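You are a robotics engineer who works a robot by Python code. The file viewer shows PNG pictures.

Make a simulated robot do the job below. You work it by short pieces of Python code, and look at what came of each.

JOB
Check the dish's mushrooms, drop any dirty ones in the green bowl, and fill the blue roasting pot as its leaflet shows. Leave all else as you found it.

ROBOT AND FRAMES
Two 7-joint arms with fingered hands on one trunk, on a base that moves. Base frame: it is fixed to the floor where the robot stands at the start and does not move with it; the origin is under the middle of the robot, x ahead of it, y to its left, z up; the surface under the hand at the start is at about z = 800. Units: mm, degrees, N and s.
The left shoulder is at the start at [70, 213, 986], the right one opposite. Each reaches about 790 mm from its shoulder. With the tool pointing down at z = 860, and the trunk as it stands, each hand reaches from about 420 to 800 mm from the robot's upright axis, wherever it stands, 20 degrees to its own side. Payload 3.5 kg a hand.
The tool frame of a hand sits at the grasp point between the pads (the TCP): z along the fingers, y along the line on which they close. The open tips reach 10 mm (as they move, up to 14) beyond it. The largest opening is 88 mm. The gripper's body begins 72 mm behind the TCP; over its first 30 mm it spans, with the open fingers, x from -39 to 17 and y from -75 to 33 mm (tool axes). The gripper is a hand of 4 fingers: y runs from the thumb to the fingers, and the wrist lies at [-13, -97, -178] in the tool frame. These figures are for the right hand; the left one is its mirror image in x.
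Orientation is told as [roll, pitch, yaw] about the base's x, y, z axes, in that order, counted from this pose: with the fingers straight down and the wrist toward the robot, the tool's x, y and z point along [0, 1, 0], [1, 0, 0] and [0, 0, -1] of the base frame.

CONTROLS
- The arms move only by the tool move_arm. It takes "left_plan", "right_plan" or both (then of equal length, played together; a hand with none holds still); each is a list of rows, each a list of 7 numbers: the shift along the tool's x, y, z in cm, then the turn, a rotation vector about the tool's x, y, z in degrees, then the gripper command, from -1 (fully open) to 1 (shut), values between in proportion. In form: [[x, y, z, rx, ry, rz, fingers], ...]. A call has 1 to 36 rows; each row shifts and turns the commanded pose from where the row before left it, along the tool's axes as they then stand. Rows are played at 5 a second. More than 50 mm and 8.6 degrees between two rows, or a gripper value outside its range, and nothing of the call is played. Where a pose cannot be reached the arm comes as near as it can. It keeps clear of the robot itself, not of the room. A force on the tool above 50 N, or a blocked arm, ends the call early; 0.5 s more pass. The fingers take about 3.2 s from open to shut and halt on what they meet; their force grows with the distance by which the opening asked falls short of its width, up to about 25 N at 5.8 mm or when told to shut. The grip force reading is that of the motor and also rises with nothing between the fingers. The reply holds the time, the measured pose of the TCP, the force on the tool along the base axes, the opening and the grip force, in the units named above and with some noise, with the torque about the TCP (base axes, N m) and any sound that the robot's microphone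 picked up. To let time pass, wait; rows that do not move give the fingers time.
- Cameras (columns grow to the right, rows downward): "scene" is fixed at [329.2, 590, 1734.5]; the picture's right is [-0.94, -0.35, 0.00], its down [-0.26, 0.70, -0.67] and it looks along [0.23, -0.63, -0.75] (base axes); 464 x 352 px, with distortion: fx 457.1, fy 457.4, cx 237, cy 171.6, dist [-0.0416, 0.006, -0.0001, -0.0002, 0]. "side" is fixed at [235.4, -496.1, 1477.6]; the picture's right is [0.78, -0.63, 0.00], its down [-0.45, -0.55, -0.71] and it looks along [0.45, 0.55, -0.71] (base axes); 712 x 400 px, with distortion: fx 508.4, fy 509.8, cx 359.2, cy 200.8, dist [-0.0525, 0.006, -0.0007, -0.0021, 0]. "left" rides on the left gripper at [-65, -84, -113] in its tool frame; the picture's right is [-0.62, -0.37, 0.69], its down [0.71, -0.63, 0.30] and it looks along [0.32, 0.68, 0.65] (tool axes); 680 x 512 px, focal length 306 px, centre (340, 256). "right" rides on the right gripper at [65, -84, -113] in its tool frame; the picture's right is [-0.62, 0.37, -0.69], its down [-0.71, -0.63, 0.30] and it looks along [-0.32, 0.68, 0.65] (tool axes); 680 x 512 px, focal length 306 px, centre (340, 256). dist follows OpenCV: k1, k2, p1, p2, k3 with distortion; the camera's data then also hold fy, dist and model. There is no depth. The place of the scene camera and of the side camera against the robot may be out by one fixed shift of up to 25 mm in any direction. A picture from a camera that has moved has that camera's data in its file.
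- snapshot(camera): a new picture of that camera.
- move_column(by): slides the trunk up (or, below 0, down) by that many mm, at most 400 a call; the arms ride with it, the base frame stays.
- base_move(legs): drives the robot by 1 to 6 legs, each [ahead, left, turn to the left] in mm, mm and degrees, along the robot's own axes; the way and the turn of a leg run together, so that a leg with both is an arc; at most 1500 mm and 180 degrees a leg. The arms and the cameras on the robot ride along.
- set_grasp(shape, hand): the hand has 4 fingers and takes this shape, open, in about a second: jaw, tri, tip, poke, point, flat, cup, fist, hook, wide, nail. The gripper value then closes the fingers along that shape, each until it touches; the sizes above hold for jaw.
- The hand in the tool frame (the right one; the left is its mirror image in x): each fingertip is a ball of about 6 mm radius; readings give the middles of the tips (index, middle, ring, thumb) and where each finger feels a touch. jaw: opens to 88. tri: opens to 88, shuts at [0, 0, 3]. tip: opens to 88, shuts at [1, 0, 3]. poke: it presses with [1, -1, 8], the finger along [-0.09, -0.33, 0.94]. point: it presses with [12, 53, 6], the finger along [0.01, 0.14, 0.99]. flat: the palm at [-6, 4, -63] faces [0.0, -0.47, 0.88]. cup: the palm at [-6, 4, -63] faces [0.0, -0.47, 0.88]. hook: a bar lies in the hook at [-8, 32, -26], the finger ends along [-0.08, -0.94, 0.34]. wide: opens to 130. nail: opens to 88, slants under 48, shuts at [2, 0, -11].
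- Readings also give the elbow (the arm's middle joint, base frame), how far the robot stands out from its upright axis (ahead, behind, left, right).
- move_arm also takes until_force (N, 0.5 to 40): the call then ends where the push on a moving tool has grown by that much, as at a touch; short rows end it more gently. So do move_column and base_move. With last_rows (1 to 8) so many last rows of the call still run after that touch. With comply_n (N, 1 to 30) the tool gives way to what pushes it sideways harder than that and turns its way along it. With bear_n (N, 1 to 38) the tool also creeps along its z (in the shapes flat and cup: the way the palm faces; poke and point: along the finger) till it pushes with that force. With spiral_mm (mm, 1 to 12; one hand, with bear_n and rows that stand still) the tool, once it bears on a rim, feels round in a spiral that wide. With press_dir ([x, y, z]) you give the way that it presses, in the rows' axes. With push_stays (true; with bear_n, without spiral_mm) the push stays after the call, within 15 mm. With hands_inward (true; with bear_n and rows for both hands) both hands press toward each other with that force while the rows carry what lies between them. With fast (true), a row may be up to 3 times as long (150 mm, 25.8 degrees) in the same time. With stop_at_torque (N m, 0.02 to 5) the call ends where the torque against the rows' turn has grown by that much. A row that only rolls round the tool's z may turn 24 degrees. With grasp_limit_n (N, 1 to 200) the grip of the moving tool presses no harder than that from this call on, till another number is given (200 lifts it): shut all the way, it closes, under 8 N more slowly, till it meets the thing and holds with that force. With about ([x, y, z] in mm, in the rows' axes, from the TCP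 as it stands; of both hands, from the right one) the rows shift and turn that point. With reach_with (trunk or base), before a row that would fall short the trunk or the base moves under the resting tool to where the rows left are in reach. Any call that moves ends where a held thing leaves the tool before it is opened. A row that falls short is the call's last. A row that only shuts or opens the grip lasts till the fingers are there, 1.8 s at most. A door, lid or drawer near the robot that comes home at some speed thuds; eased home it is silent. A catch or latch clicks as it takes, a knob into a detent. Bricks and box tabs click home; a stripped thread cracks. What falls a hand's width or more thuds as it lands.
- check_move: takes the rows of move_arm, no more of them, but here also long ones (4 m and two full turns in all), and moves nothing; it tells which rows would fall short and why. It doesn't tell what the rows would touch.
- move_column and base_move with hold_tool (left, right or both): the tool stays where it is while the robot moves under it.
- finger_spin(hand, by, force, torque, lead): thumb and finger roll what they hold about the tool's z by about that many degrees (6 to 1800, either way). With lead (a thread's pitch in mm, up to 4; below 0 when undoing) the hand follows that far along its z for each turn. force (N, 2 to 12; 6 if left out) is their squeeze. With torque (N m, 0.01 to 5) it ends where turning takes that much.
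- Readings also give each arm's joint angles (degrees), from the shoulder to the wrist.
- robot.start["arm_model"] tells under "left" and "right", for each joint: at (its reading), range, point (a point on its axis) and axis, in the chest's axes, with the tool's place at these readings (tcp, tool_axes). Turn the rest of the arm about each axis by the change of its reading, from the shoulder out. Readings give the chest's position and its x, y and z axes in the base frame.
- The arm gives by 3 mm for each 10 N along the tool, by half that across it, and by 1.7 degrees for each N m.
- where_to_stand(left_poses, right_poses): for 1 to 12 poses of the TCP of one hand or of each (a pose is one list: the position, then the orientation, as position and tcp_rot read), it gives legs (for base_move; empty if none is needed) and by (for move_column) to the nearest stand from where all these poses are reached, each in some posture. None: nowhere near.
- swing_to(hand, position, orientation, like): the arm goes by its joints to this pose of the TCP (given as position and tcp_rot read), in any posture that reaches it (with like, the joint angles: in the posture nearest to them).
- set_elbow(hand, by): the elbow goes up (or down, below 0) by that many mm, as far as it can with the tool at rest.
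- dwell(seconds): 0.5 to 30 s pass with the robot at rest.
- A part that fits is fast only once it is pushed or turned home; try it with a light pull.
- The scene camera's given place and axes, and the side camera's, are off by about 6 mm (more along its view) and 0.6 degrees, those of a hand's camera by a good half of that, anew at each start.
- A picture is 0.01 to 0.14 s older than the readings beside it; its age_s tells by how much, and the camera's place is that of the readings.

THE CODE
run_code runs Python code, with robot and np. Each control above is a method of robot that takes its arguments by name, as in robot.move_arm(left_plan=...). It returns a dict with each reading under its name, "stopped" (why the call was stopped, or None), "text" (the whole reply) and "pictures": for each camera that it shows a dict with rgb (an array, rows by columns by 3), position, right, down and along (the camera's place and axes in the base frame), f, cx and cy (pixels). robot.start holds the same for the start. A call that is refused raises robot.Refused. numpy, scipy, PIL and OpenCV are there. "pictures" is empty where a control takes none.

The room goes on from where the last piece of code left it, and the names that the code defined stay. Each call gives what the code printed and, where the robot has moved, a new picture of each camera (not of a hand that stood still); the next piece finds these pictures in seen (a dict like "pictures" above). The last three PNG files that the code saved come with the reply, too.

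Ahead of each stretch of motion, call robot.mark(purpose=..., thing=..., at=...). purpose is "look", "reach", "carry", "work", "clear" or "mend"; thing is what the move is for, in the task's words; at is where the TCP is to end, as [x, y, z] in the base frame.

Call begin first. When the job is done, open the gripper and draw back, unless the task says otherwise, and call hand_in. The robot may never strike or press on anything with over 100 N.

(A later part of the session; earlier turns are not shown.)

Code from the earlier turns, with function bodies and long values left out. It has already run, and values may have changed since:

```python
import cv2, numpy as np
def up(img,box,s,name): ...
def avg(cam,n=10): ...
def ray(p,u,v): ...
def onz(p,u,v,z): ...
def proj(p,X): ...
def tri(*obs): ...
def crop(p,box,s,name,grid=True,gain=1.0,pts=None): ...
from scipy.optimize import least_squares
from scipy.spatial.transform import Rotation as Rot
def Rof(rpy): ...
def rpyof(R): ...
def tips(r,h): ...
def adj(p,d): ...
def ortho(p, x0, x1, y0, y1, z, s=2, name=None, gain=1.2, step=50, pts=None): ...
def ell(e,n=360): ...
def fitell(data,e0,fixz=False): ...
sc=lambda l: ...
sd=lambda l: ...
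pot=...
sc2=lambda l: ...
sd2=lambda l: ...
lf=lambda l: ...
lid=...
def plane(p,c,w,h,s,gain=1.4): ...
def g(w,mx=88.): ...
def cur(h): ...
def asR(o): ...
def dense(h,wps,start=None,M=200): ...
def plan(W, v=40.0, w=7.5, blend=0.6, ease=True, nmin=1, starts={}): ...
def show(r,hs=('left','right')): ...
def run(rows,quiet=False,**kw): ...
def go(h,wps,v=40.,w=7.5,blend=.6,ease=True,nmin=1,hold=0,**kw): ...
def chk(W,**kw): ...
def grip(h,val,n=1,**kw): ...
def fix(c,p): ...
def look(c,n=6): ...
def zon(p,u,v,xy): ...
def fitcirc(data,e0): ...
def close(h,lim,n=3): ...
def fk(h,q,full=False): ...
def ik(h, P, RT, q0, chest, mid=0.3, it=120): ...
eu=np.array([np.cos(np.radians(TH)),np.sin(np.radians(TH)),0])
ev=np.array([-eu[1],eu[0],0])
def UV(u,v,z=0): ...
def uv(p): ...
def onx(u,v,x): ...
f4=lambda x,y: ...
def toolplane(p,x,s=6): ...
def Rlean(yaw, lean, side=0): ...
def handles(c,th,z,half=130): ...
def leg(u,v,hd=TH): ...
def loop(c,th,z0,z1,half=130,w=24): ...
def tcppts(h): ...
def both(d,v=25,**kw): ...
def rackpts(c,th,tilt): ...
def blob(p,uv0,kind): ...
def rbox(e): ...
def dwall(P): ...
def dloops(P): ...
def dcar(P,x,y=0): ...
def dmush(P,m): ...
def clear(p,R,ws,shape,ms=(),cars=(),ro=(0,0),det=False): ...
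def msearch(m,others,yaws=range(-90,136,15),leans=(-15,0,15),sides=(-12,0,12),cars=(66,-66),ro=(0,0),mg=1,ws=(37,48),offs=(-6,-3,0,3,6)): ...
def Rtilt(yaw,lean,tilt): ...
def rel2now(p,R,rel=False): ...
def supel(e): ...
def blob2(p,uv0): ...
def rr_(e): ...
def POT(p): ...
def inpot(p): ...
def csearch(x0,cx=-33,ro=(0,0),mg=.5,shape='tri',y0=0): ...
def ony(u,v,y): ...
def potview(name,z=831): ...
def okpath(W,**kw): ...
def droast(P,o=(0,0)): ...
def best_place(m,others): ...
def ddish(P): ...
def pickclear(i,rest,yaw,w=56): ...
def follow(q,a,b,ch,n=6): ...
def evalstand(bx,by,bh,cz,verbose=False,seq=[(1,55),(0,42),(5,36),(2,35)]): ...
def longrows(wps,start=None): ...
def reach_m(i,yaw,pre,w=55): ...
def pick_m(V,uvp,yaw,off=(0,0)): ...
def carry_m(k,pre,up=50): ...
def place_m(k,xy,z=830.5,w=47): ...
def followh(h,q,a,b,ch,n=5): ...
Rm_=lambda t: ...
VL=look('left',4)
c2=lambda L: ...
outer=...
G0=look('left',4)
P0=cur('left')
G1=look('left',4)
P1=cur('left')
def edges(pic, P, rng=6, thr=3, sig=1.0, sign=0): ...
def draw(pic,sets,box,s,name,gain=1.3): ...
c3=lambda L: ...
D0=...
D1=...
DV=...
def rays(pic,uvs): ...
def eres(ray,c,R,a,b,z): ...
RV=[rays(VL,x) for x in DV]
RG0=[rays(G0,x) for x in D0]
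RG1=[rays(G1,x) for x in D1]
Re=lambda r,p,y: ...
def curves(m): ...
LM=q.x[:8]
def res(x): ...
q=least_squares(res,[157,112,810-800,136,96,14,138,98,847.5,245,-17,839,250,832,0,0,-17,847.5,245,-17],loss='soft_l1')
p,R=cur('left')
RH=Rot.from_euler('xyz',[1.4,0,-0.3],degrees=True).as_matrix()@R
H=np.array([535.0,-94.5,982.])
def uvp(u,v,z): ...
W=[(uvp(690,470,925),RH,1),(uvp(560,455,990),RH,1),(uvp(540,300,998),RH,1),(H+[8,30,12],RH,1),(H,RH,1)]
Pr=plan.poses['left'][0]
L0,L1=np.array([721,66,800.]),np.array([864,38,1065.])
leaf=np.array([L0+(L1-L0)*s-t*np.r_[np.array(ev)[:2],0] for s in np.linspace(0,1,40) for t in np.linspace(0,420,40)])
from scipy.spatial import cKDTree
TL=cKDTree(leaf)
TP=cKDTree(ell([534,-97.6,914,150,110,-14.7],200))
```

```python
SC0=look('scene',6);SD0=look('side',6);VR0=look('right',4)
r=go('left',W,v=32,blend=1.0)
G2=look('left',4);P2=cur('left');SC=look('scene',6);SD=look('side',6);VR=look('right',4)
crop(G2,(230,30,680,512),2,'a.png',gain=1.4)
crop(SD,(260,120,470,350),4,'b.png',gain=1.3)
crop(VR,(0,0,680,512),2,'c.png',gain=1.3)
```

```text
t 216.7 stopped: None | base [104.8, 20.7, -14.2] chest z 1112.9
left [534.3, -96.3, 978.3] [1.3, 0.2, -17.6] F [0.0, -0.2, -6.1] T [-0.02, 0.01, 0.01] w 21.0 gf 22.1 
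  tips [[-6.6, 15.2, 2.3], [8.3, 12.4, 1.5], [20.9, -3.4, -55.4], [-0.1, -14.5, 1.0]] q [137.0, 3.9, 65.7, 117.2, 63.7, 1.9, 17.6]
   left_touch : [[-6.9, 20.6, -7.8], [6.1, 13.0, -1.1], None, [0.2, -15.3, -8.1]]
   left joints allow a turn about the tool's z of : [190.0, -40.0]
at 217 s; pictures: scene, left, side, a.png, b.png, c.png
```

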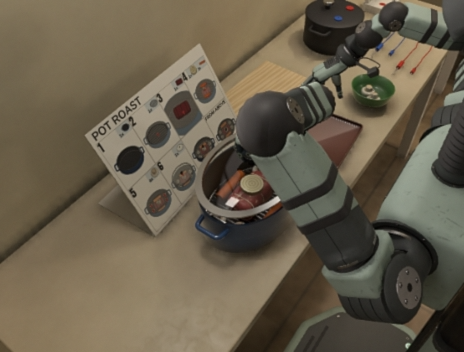

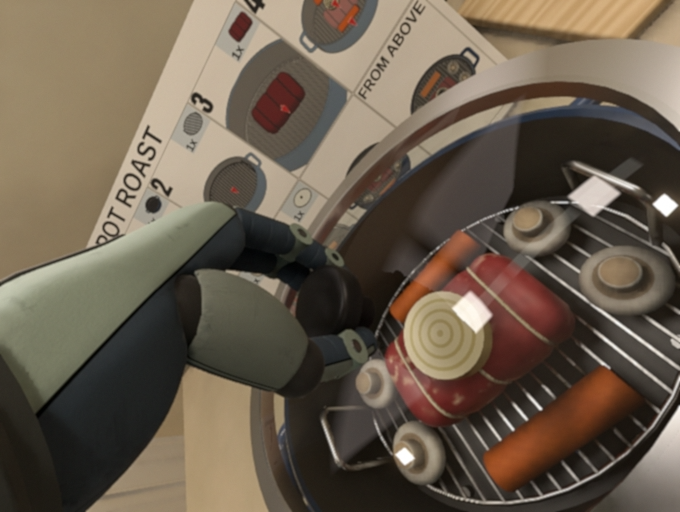

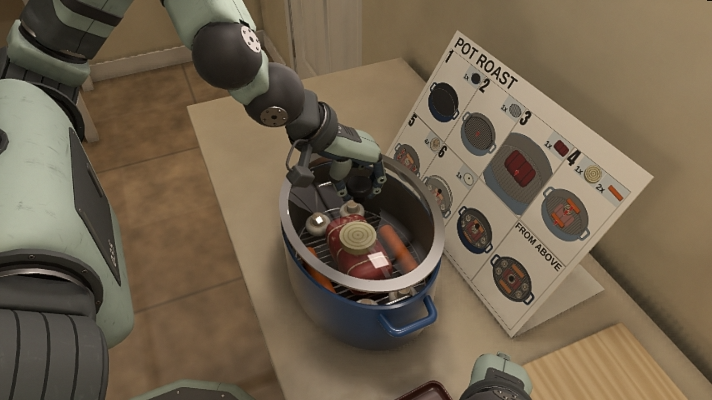

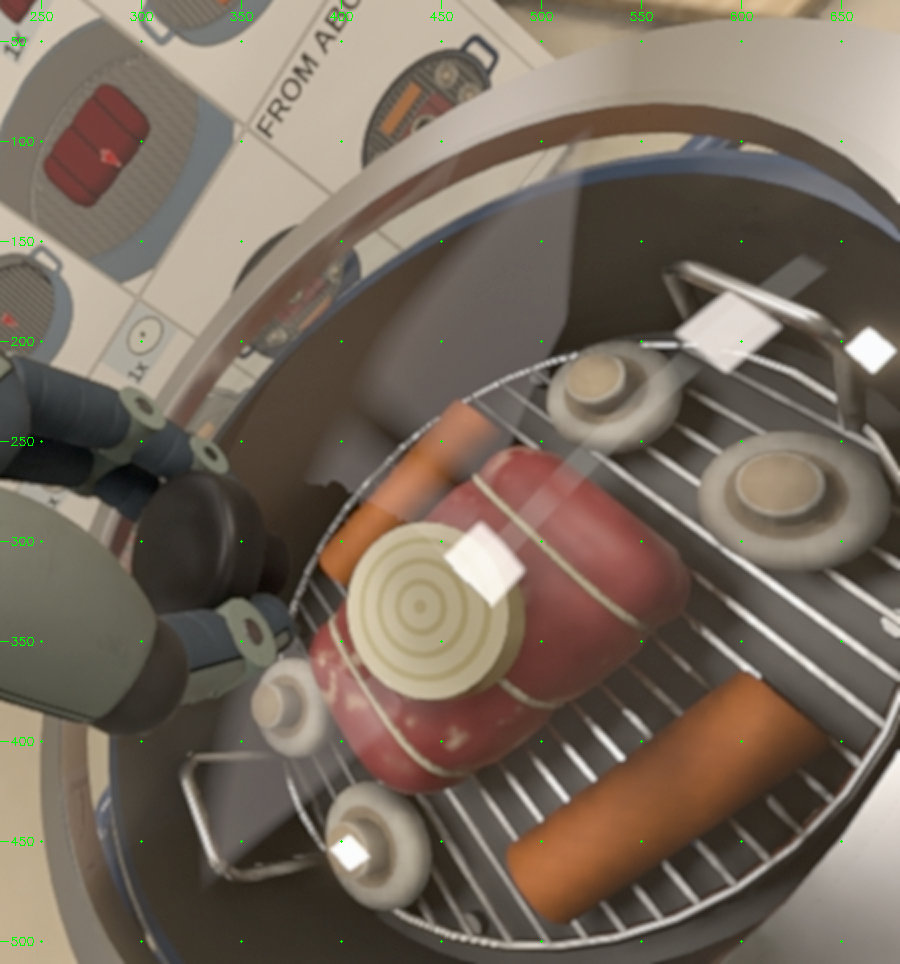

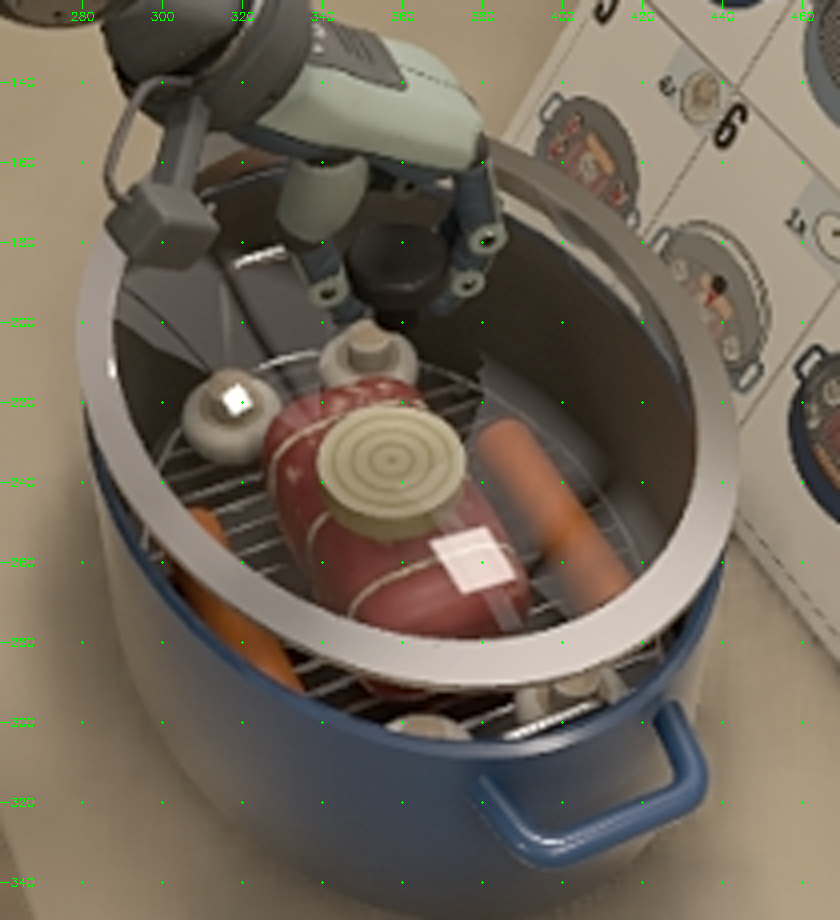

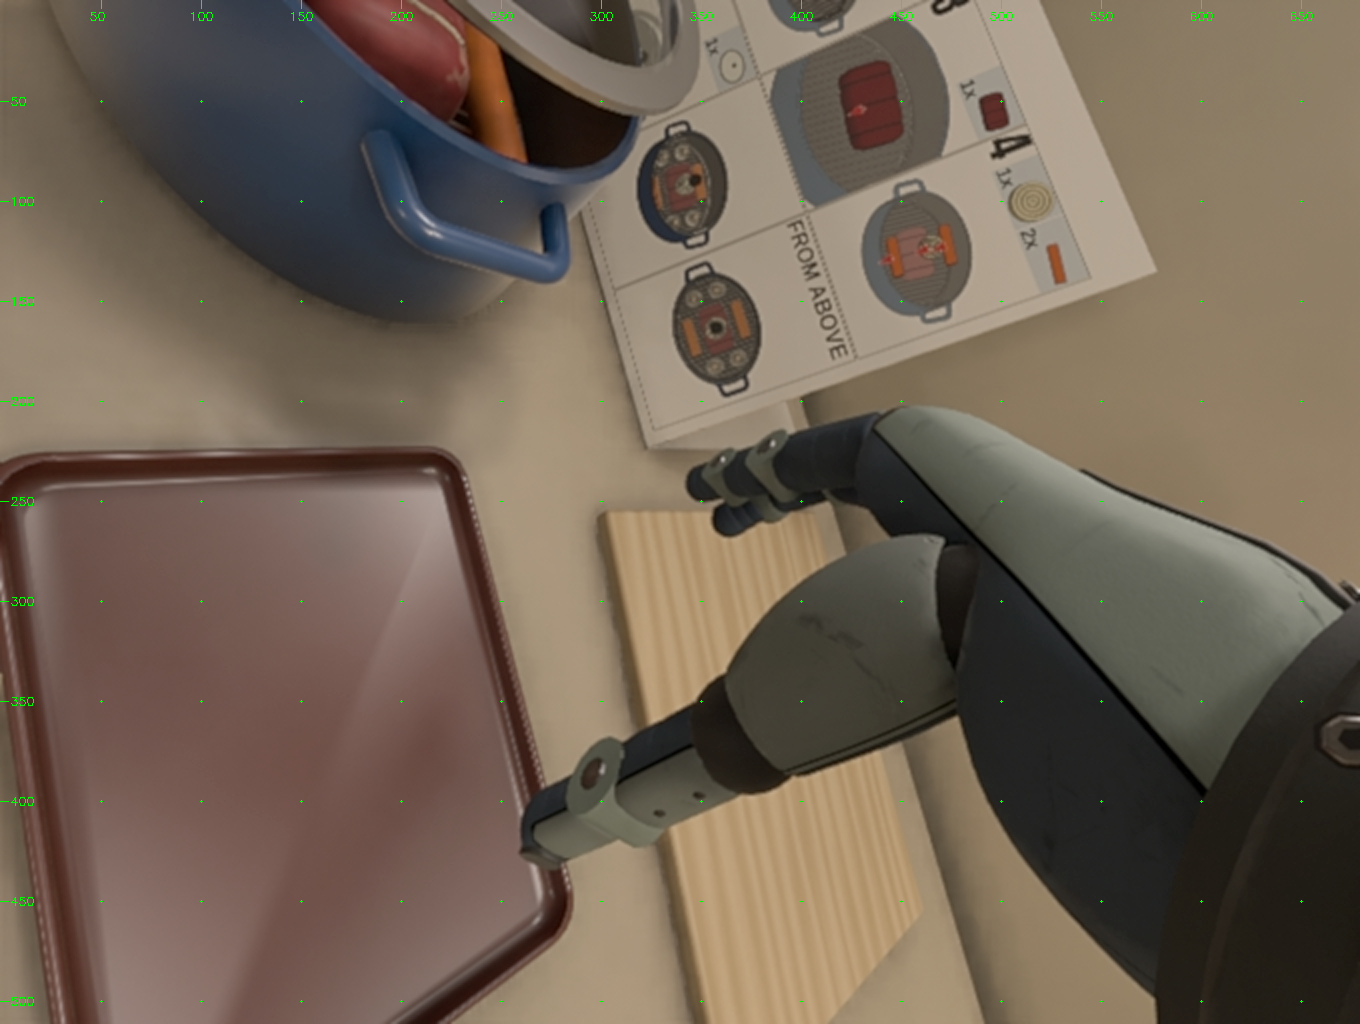

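```python
crop(SC,(185,125,315,260),7,'a.png',gain=1.3)
crop(SC0,(185,125,315,260),7,'b.png',gain=1.4)
crop(SD0,(260,120,470,350),4,'c.png',gain=1.4)
```

```text
at 217 s; pictures: a.png, b.png, c.png
```

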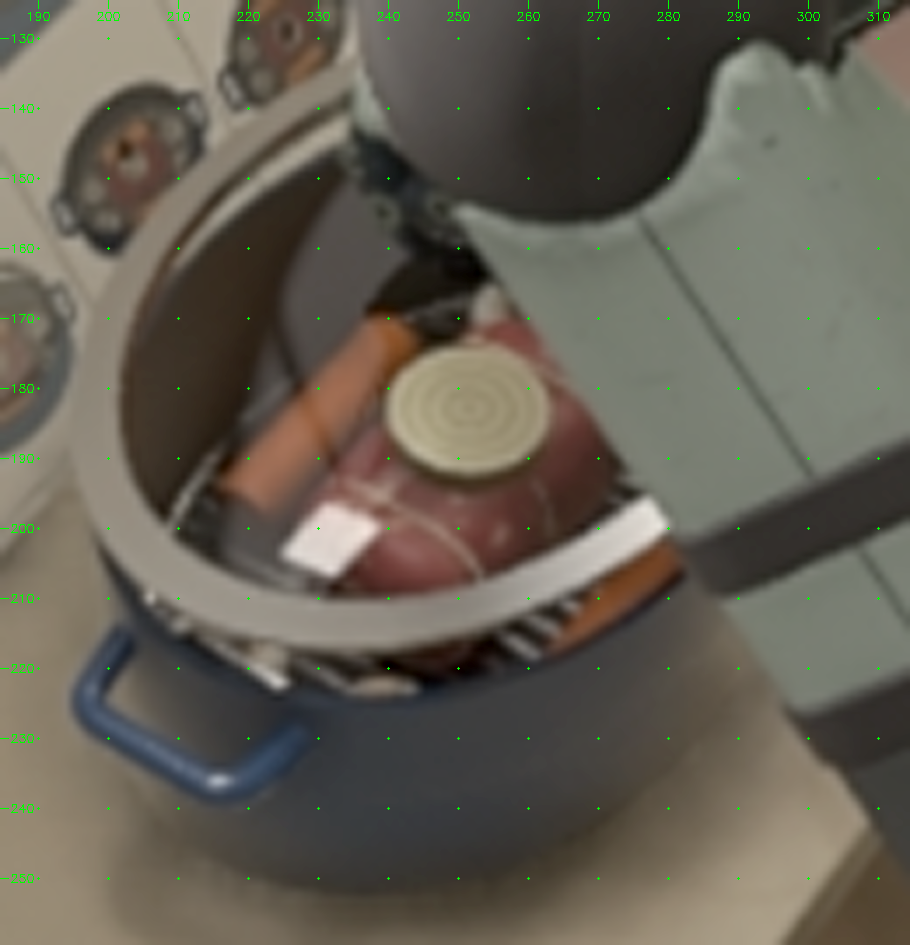

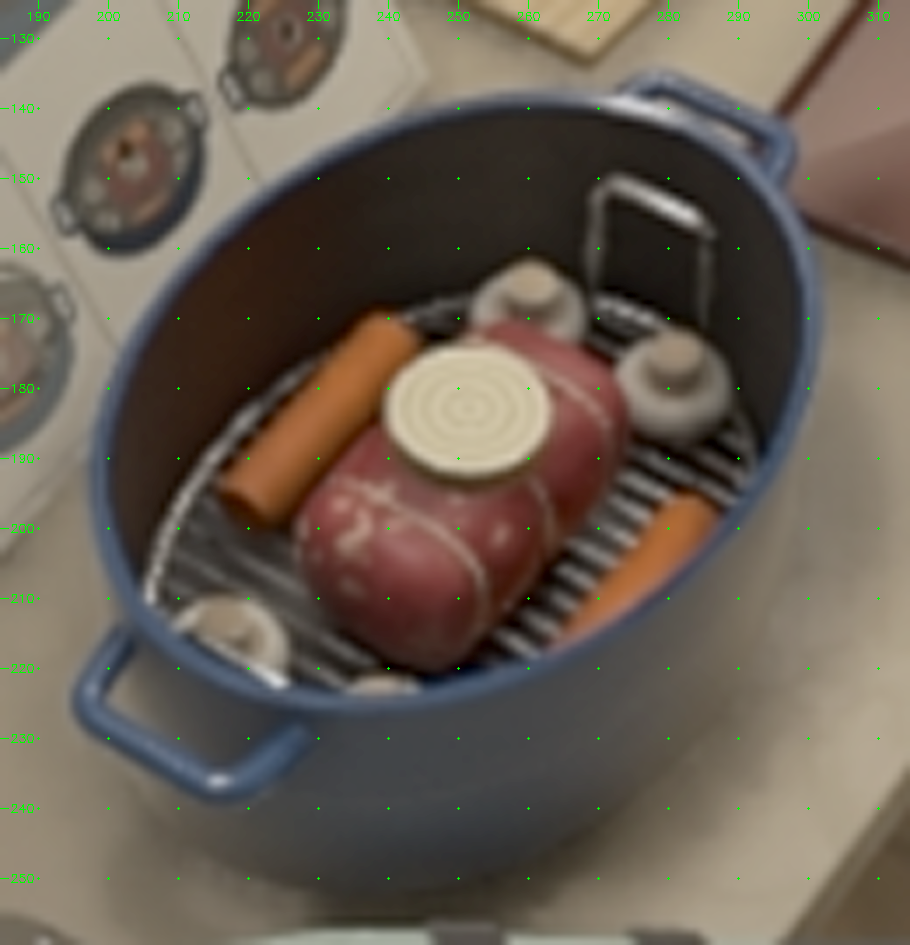

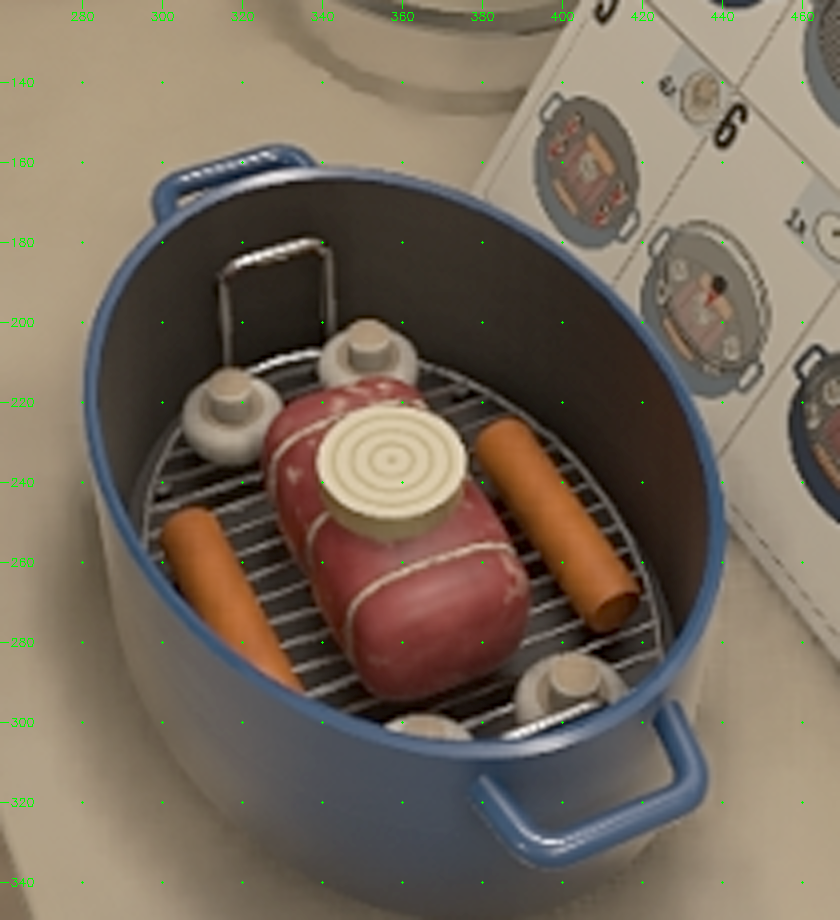

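```python
cc=lambda L,x0,y0,s:np.array([(x0+x/s-.5,y0+y/s-.5) for x,y in L])
sd=lambda L:cc(L,260,120,4); sc=lambda L:cc(L,185,125,7); vr=lambda L:cc(L,0,0,2)
# pot rim mid-line
pd=[(SD0,sd([(320,175),(420,185),(520,228),(600,293),(670,385),(710,480),(714,570),(680,665),(600,728),(500,750),(400,740),(300,700),(200,625),(130,535),(95,440),(95,340),(135,255),(220,195)])),
    (SC0,sc([(540,100),(420,115),(300,168),(200,250),(130,350),(100,460),(120,570),(200,665),(350,701),(500,678),(630,610),(730,520),(790,420),(812,320),(790,220),(720,145)])),
    (G2,c3([(700,164),(600,176),(500,205),(400,259),(800,178),(880,217),(106,760),(118,870),(160,955)])),
    (VR,vr([(320,18),(400,92),(480,150),(560,175),(610,165),(632,130)]))]
e,rs=fitell(pd,pot);print('pot',e,rs); PE=e
print('pot fixed only',fitell(pd[:2],pot)[0])
LD=[(SD,0,sd([(77,320),(90,420),(140,520),(210,597),(300,655),(400,684),(480,688),(580,668),(660,620),(715,550),(738,450),(720,360),(660,260),(600,200),(520,150),(90,250)])),
    (SD,1,sd([(113,320),(122,400),(160,480),(220,548),(300,603),(380,630),(470,640),(560,627),(630,588),(680,520),(697,440),(682,360)])),
    (SC,0,sc([(73,420),(95,530),(160,598),(250,640),(350,651),(450,637),(560,595),(660,530),(100,305),(170,200),(300,92)])),
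    (SC,1,sc([(120,400),(135,480),(190,555),(270,592),(360,600),(450,587),(550,550),(640,495),(135,315),(190,220),(270,145)])),
    (G2,0,c3([(790,19),(660,32),(560,62),(440,126),(340,197),(250,278),(175,365),(41,770),(47,860),(73,958),(895,35)])),
    (G2,1,c3([(660,102),(560,116),(470,148),(780,120),(850,161),(897,205),(897,752),(840,838),(780,910),(60,790),(100,955)])),
    (G2,2,c3([(660,132),(560,147),(460,186),(370,237),(770,149),(88,770),(96,850)])),
    (VR,0,vr([(470,15),(540,70),(600,101),(650,113),(690,88),(699,40)]))]
LR=[(rays(p_,x),k) for p_,k,x in LD]
def resl(x,use):
    out=[];m=x[6:]
    for i in use:
        ray,k=LR[i];out+=list(eres(ray,x[:3],Re(*x[3:6]),*curves(m)[k]))
    return out+list((m-LM)*.7)
for use in (range(8),range(4),[4,5,6]):
    q=least_squares(resl,np.r_[534,-98,935,0,0,-14.5,LM],args=(use,),loss='soft_l1');print(q.x.round(1),np.std(q.fun).round(2))
    if len(use)==8: LX=q.x;print(np.round(q.fun,1))
```

```text
pot [534.4 -97.  912.7 149.1 106.4 -13.7] [-3.5 -0.8 -0.4 -1.6 -1.6  0.1  0.7  2.5  2.   0.8  0.5 -0.  -0.3  0.1
 -0.2 -0.7 -1.4 -3.5 -4.2 -0.5  1.   1.1  0.8 -0.2 -1.4  0.  -1.   0.2
  0.   0.9  1.   0.9 -0.  -2.5  0.3  0.1  1.5  2.  -0.  -0.9  4.5  5.1
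  1.6 -1.  -0.9  0.8 -0.4 -0.1 -1.5]
pot fixed only [534.8 -97.7 910.9 148.2 106.9 -13.9]
[534.7 -98.4 936.7  -2.1  -0.2 -16.8 154.6 110.3  11.7 136.2  97.1  14.1
 138.1 100.6] 1.19
[-0.9 -0.6  0.1  0.9  1.1 -0.7 -2.3 -3.3 -3.3 -1.6  0.5  1.2  1.   1.2
  0.2 -0.1 -0.7  0.1  0.5  0.6  0.8 -0.6 -1.1 -0.   0.5  0.5  0.8  0.5
 -0.7  0.5 -0.5  0.   0.4  0.4 -0.3 -1.3 -0.7 -1.7 -2.9 -0.5 -0.3  1.1
  0.8 -0.1 -0.5 -0.8 -0.6  0.  -0.5 -2.4  0.8  1.   1.3 -0.3 -0.3  1.6
  4.4 -1.  -0.5  0.5  0.4  0.2  0.1  0.   0.1 -0.6 -0.7  0.1  0.2  0.4
 -0.7  3.6  0.2  0.1 -0.8 -0.3 -0.6 -0.2  2.7  0.9  1.4  0.2  0.1 -1.1
 -1.  -1.2 -2.6  0.5  0.5 -1.1 -0.7  0.1 -1. ]
[534.  -99.6 937.7  -3.2  -0.1 -17.9 154.6 110.7  12.1 137.   97.1  14.
 138.  102. ] 1.02
[534.7 -96.9 937.3  -2.6   0.7 -16.9 155.7 114.5  10.8 136.1  97.7  14.6
 138.4 101.4] 0.9
at 217 s; pictures: none, as the robot has not moved
```

```python
p,R=cur('left')
dR=Re(0,0,-13.9)@Re(-2.3,0,-16.9).T
c0=np.array([534.6,-98.4,936.8]);c1=np.array([534.4,-97.2,918.])
pt=c1+dR@(p-c0);print(pt)
r=go('left',[(pt,dR@R,1)],v=8)
G3=look('left',4);P3=cur('left');SC=look('scene',6);SD=look('side',6);VR=look('right',4)
crop(G3,(230,30,680,512),2,'a.png',gain=1.4)
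crop(SD,(260,120,470,350),4,'b.png',gain=1.3)
crop(SC,(185,125,315,260),7,'c.png',gain=1.3)
```

```text
[533.5900412  -96.73678046 959.54370463]
t 217.8 stopped: None | base [104.8, 20.7, -14.2] chest z 1112.9
left [533.7, -95.0, 960.4] [3.4, 0.5, -14.9] F [0.8, -0.6, -7.6] T [0.03, 0.04, 0.0] w 21.0 gf 22.9 
  tips [[-6.6, 15.2, 2.3], [8.3, 12.4, 1.5], [20.9, -3.4, -55.4], [-0.1, -14.5, 1.0]] q [135.4, 0.0, 64.3, 115.9, 65.3, 2.1, 21.1]
   left_touch : [[-6.8, 19.8, -8.4], [6.7, 12.6, -1.6], None, [-0.5, -16.3, -8.6]]
   left joints allow a turn about the tool's z of : [190.0, -30.0]
at 218 s; pictures: scene, left, side, a.png, b.png, c.png
```

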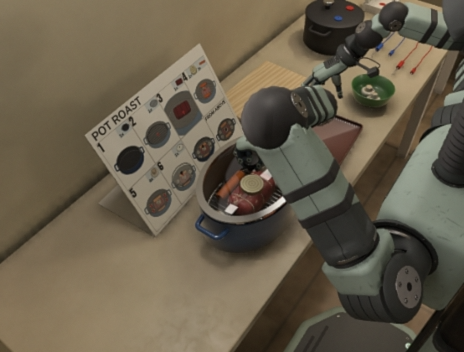

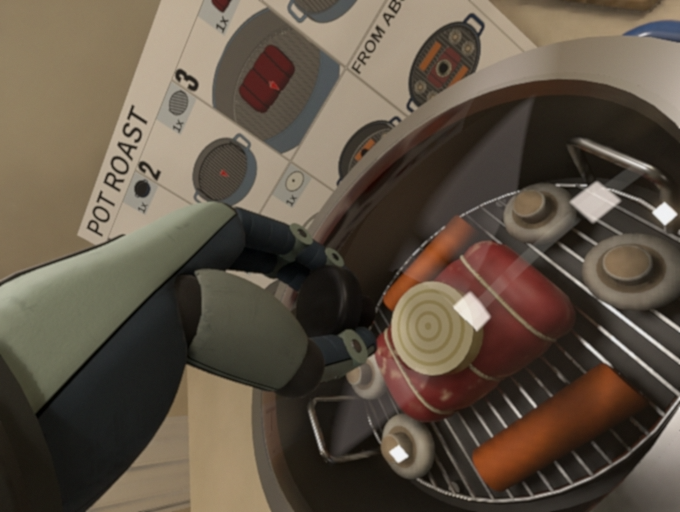

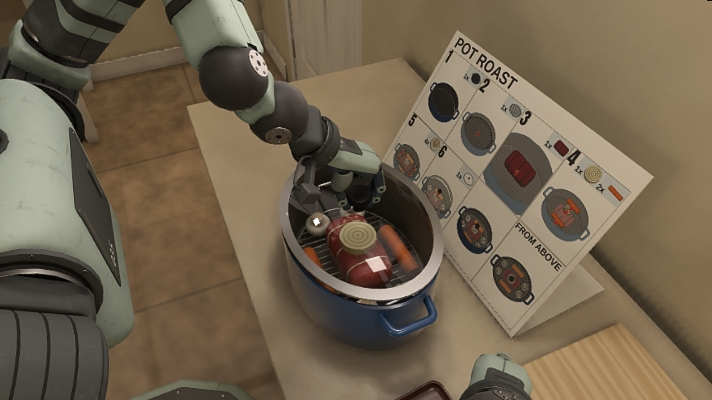

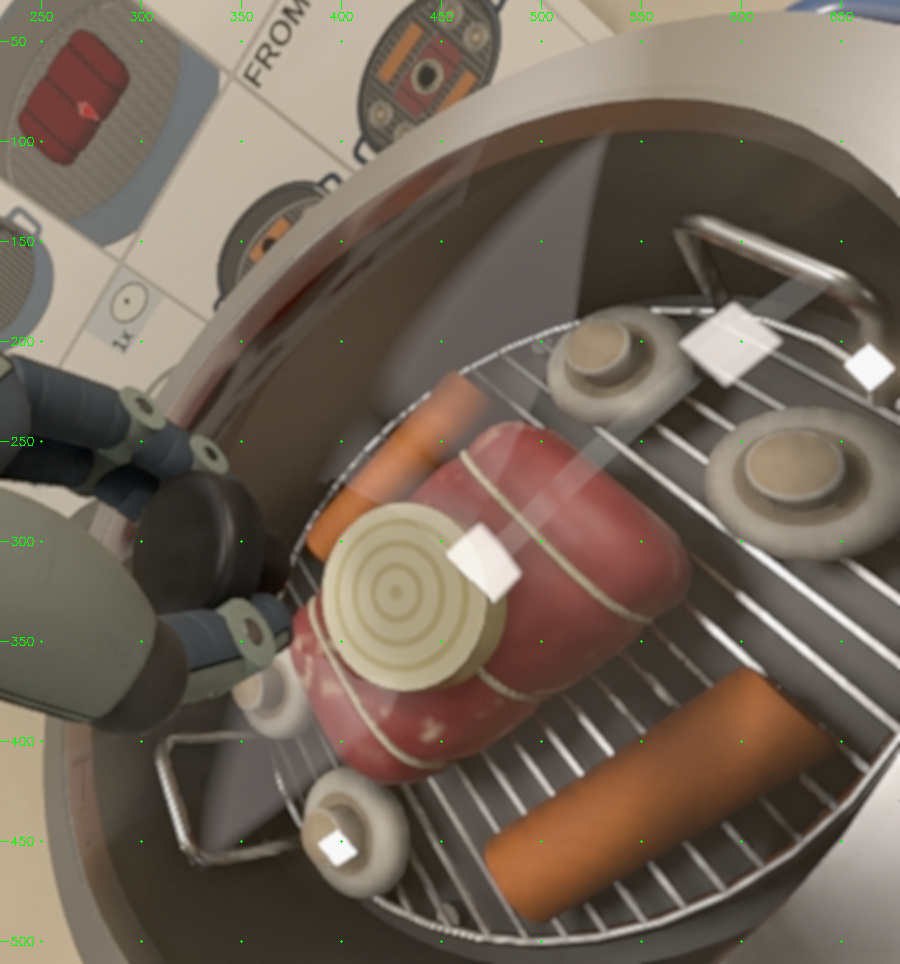

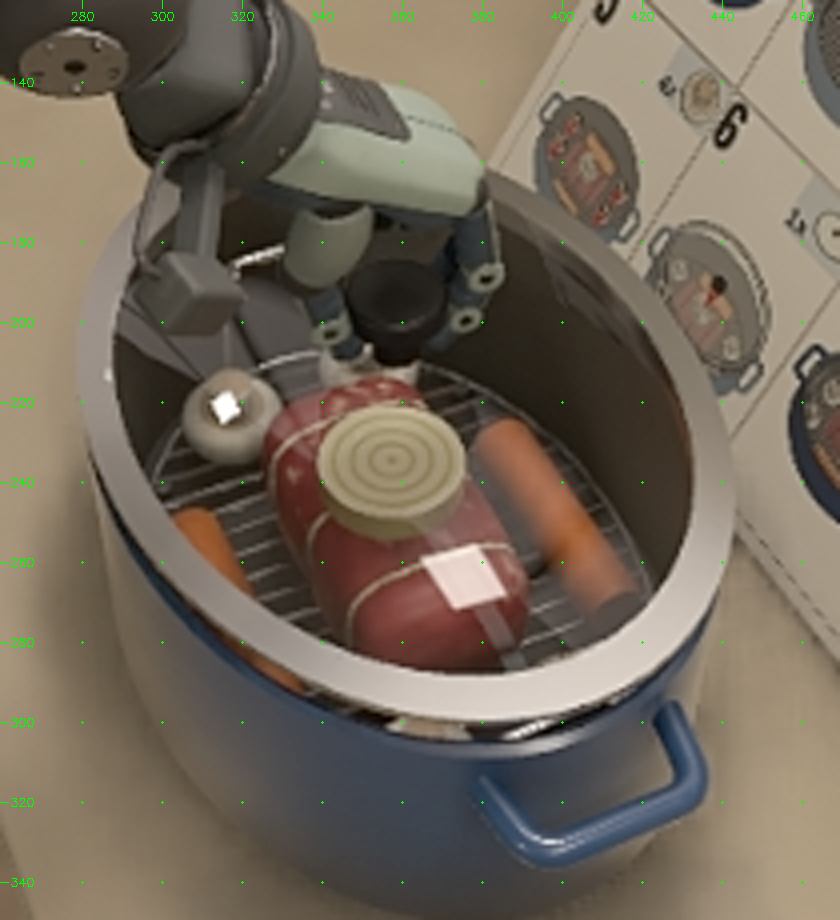

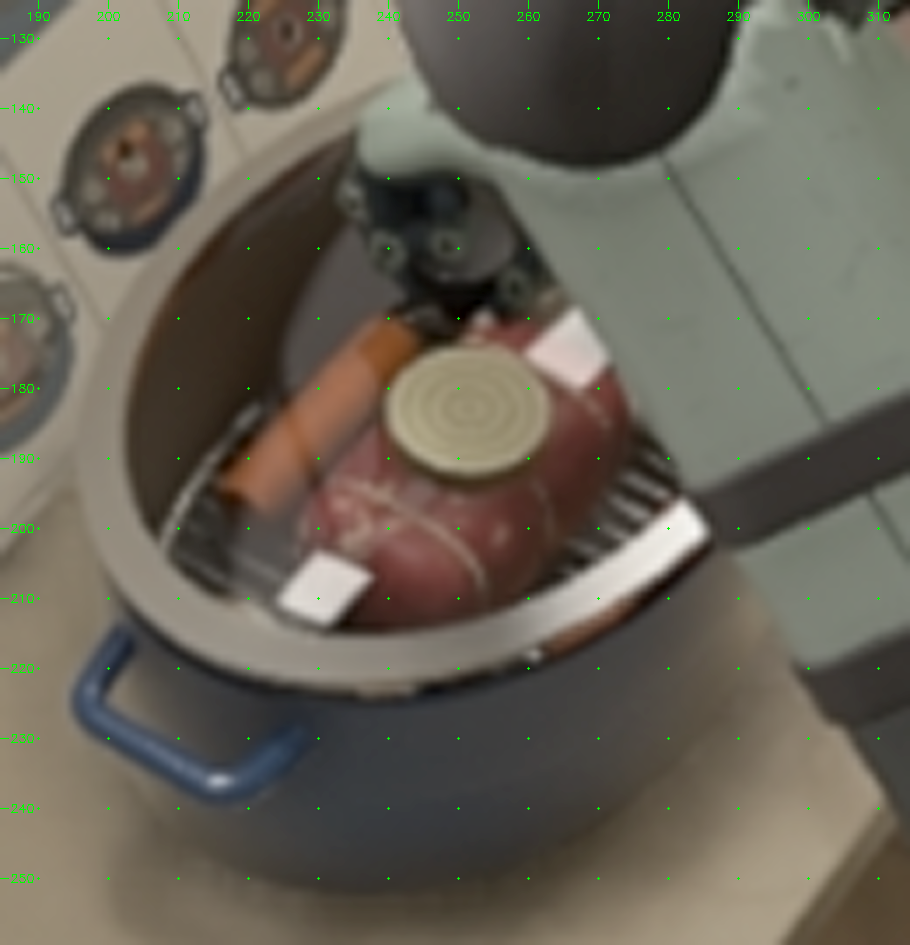

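```python
LD=[(SD,0,sd([(77,350),(92,450),(140,545),(210,624),(300,685),(400,715),(480,720),(580,704),(660,657),(715,585),(735,490),(715,395),(660,297),(600,234),(520,183),(90,275)])),
    (SD,1,sd([(113,350),(122,425),(160,505),(220,577),(300,633),(380,663),(470,673),(560,662),(630,622),(678,555),(693,480),(678,400)])),
    (SC,0,sc([(77,460),(100,570),(160,637),(250,681),(350,690),(450,680),(560,641),(700,550),(100,340),(170,238),(300,124)])),
    (SC,1,sc([(124,440),(138,510),(190,582),(270,620),(360,632),(450,625),(550,588),(670,505),(138,355),(190,258),(270,178)])),
    (G3,0,c3([(790,13),(660,27),(560,58),(440,122),(340,193),(250,277),(175,365),(44,770),(50,860),(76,958),(895,26)])),
    (G3,1,c3([(660,99),(560,113),(470,146),(780,115),(850,153),(897,195),(897,755),(840,841),(780,912),(64,790),(105,955)])),
    (G3,2,c3([(660,129),(560,144),(460,183),(770,144),(92,770),(100,850)]))]
LR=[(rays(p_,x),k) for p_,k,x in LD]
for use in (range(7),range(4),[4,5,6]):
    q=least_squares(resl,np.r_[534,-98,920,0,0,-14.5,LM],args=(use,),loss='soft_l1');print(q.x.round(1),np.std(q.fun).round(2))
crop(VR,(120,0,400,160),4,'a.png',gain=1.4)
```

```text
[534.3 -96.9 919.   -1.3   0.8 -15.3 155.1 112.2  11.8 136.1  98.   14.3
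 138.1 101.3] 1.2
[535.4 -96.8 917.6  -1.2  -0.3 -14.8 153.9 111.7  11.5 135.3  97.3  14.5
 138.  102. ] 1.07
[532.5 -97.3 918.5  -0.7   0.5 -13.4 155.9 114.6  10.9 136.1  97.4  14.5
 138.2 101.6] 0.87
at 218 s; pictures: a.png
```

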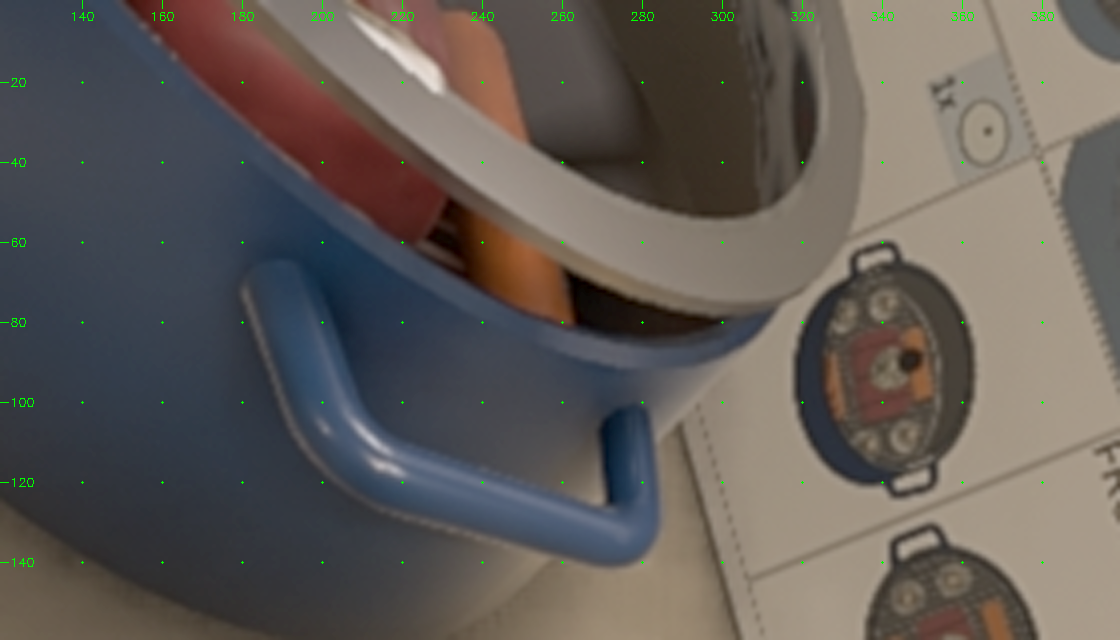

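```python
p,R=cur('left')
r=go('left',[(p+[0,-.4,-18],Re(0,0,.5)@R,1)],v=3,ease=False,until_force=6)
G4=look('left',4);SC=look('scene',6);SD=look('side',6);VR=look('right',4)
crop(VR,(120,0,400,160),4,'a.png',gain=1.4)
crop(SD,(260,120,470,350),4,'b.png',gain=1.3)
crop(SC,(185,125,315,260),7,'c.png',gain=1.3)
```

```text
t 220.0 stopped: stopped in row 7 (left hand): the force on the tool changed by as much as was asked; the commanded pose now lies on the row's line, as far along as the tool got | base [104.8, 20.7, -14.2] chest z 1112.8
left [533.4, -94.6, 945.8] [3.6, -0.1, -14.5] F [-1.0, 0.4, -6.3] T [-0.01, -0.06, 0.03] w 21.2 gf 21.8 
  tips [[-6.6, 15.2, 2.3], [8.4, 12.4, 2.3], [20.9, -3.4, -55.4], [-0.1, -14.5, 1.0]] q [133.9, -1.7, 62.8, 115.9, 65.0, 4.3, 22.7]
   left_touch : [[-6.3, 21.5, -7.9], [5.4, 11.9, 0.9], None, [0.0, -16.2, -7.4]]
   left joints allow a turn about the tool's z of : [190.0, -30.0]
   stopped in row 7 (left hand) : the force on the tool changed by as much as was asked; the commanded pose now lies on the row's line, as far along as the tool got
at 220 s; pictures: scene, left, side, a.png, b.png, c.png
```

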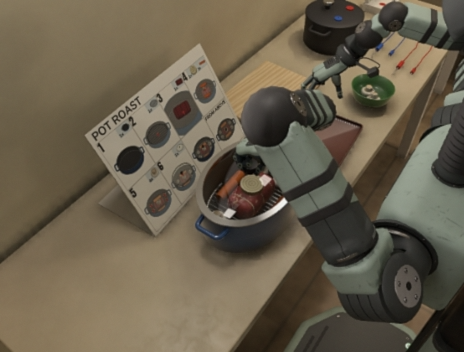

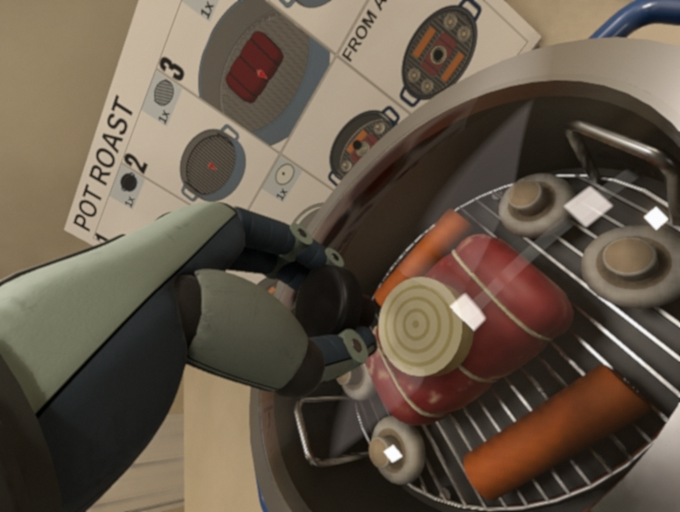

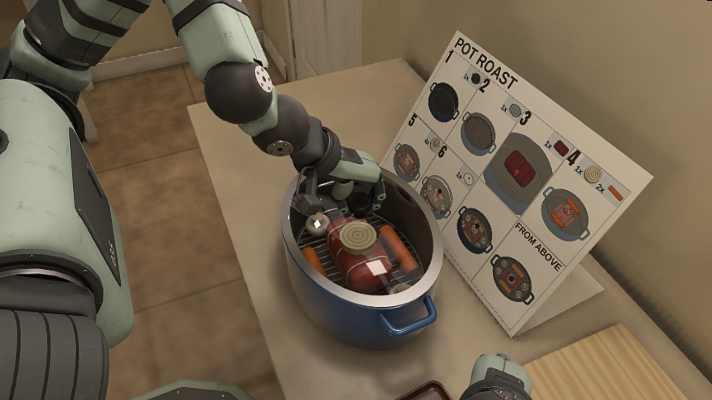

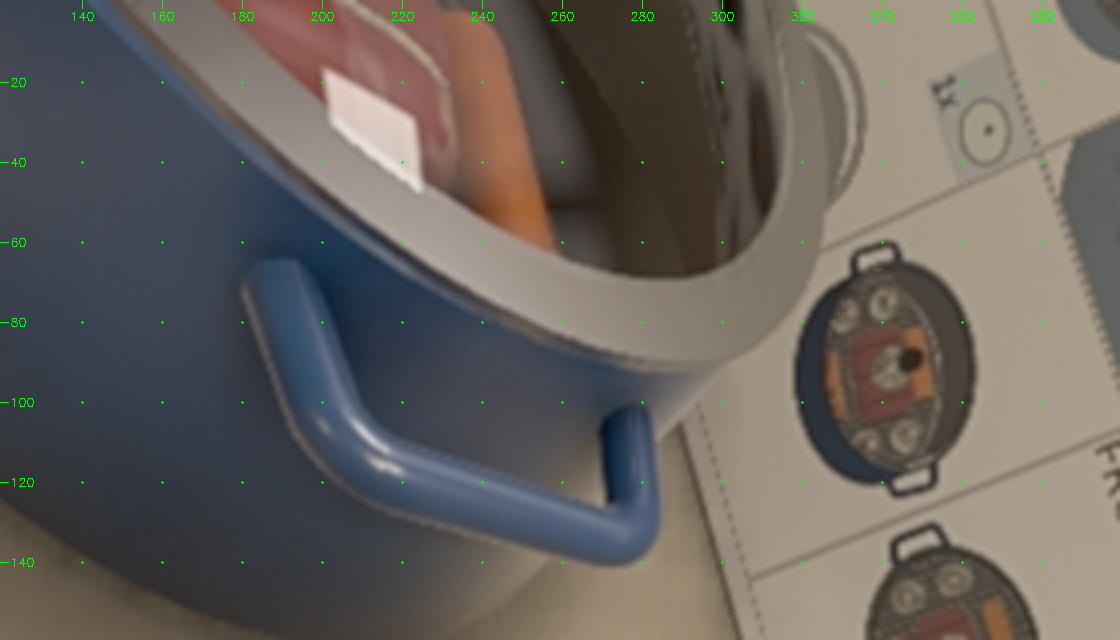

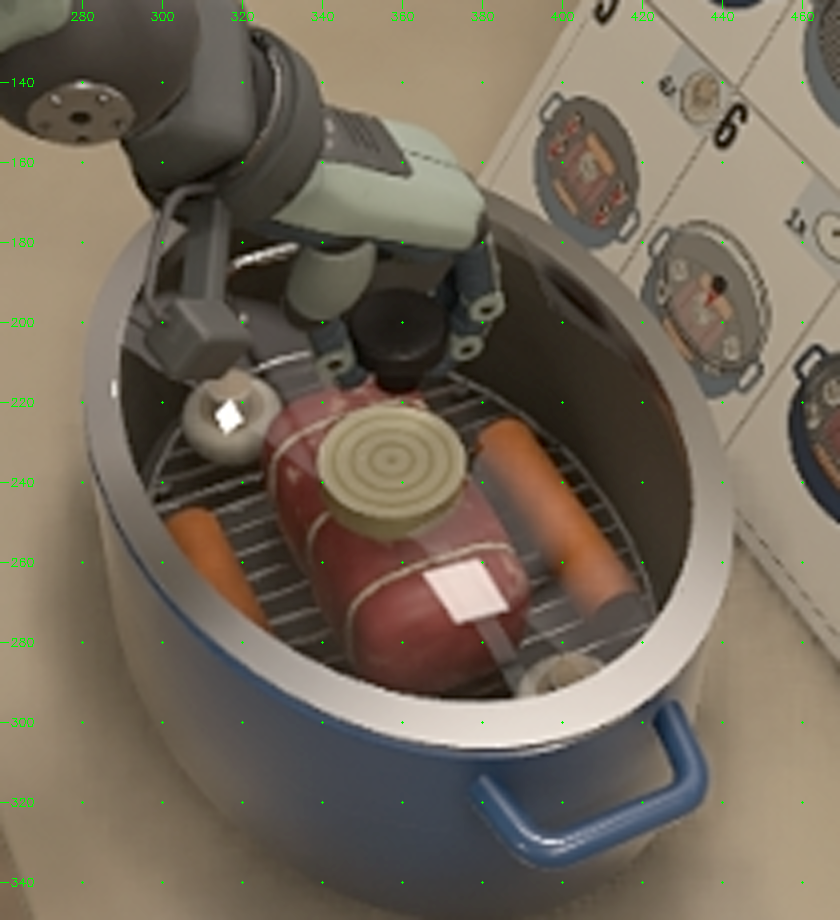

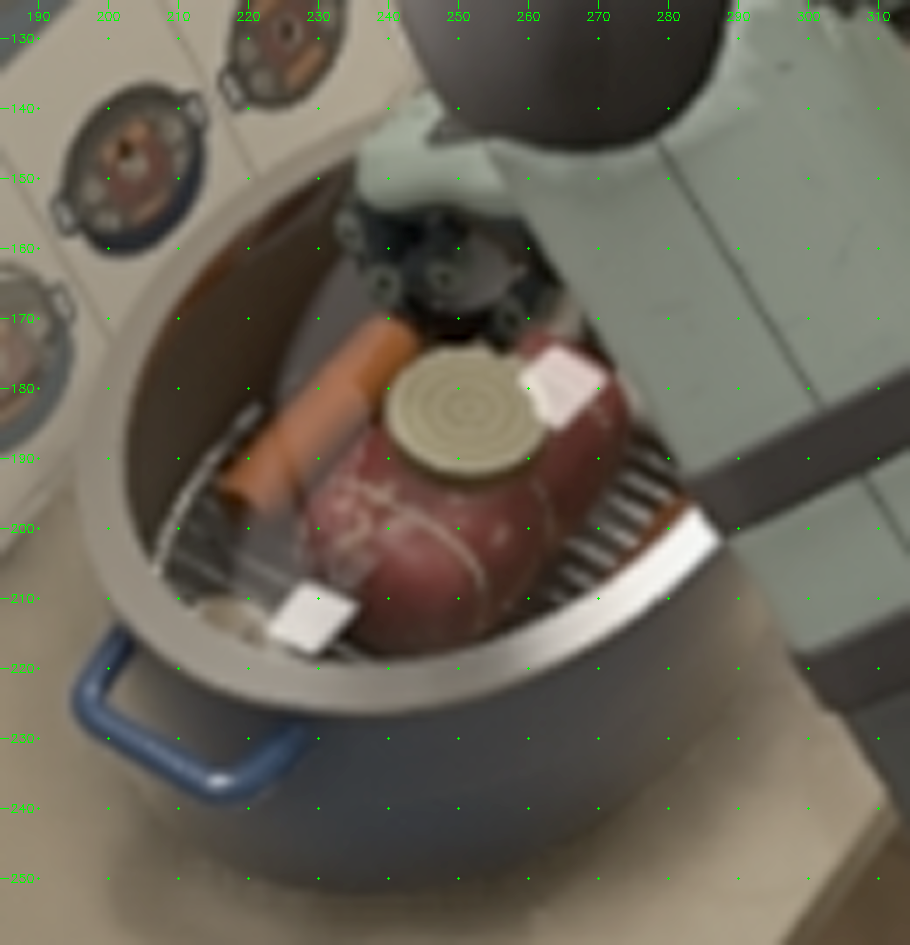

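```python
p,R=cur('left')
r=go('left',[(p+[-.7,0,-2.2],R,1)],v=3,ease=False)
END=uvp(500,340,1010)
robot.mark(purpose='clear',thing='lid',at=END.round().tolist())
r=grip('left',g(58),2)
p,R=cur('left')
W=[(p+[0,-1,42],R,g(66)),(p+[8,70,70],Rlean(-14.5,0),-1),(END,Rlean(-14.5,0),-1)]
ok=okpath({'left':W},v=35);print(ok)
if ok[0] and r['left_width']>50:
    r=go('left',W,v=35)
    SC=look('scene',6);SD=look('side',6);VR=look('right',4);VL=look('left',4)
    crop(VR,(120,0,400,160),4,'a.png',gain=1.4)
    crop(SD,(260,120,470,350),4,'b.png',gain=1.3)
    crop(SC,(185,125,315,260),7,'c.png',gain=1.3)
```

```text
t 220.6 stopped: None | base [104.8, 20.7, -14.2] chest z 1113.0
left [533.5, -95.4, 944.3] [3.6, -0.1, -14.5] F [0.9, 0.5, -1.7] T [0.03, -0.06, 0.0] w 21.2 gf 21.9 
  tips [[-6.6, 15.2, 2.3], [8.4, 12.4, 2.3], [20.9, -3.4, -55.4], [-0.1, -14.5, 1.0]] q [133.8, -1.8, 62.8, 116.0, 65.1, 4.5, 23.1]
   left_touch : [[-8.3, 19.8, -7.9], [5.6, 10.8, 0.7], None, [0.0, -16.5, -8.5]]
   left joints allow a turn about the tool's z of : [190.0, -30.0]
t 222.8 stopped: None | base [104.7, 20.7, -14.2] chest z 1113.2
left [533.0, -95.4, 943.9] [3.6, 0.0, -14.5] F [-0.8, -0.5, 0.0] T [0.0, 0.0, -0.02] w 57.2 gf 0.1 
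  tips [[-7.4, 34.8, 2.6], [7.2, 33.9, 3.1], [20.8, -6.0, -47.2], [-0.6, -36.1, 2.4]] q [133.8, -1.8, 62.8, 115.9, 64.9, 4.4, 23.0]
   left_mean force : [0.11, 0.07, -0.61]
   right_mean force : [-0.1, -0.14, -0.13]
   left joints allow a turn about the tool's z of : [190.0, -30.0]
(True, 'every row is in reach')
t 225.8 stopped: None | base [104.8, 20.7, -14.2] chest z 1112.5
left [568.8, 196.7, 1008.2] [-0.1, 0.0, -14.3] F [0.8, -0.4, 0.3] T [0.0, 0.01, 0.0] w 81.2 gf 0.0 
  tips [[-7.3, 49.4, 2.7], [6.9, 49.9, 4.3], [20.8, -6.0, -47.2], [-1.8, -50.3, 0.7]] q [158.5, 69.2, 49.0, 138.0, 74.6, 1.1, -25.0]
   left joints allow a turn about the tool's z of : [200.0, -230.0]
at 226 s; pictures: scene, left, side, a.png, b.png, c.png
```

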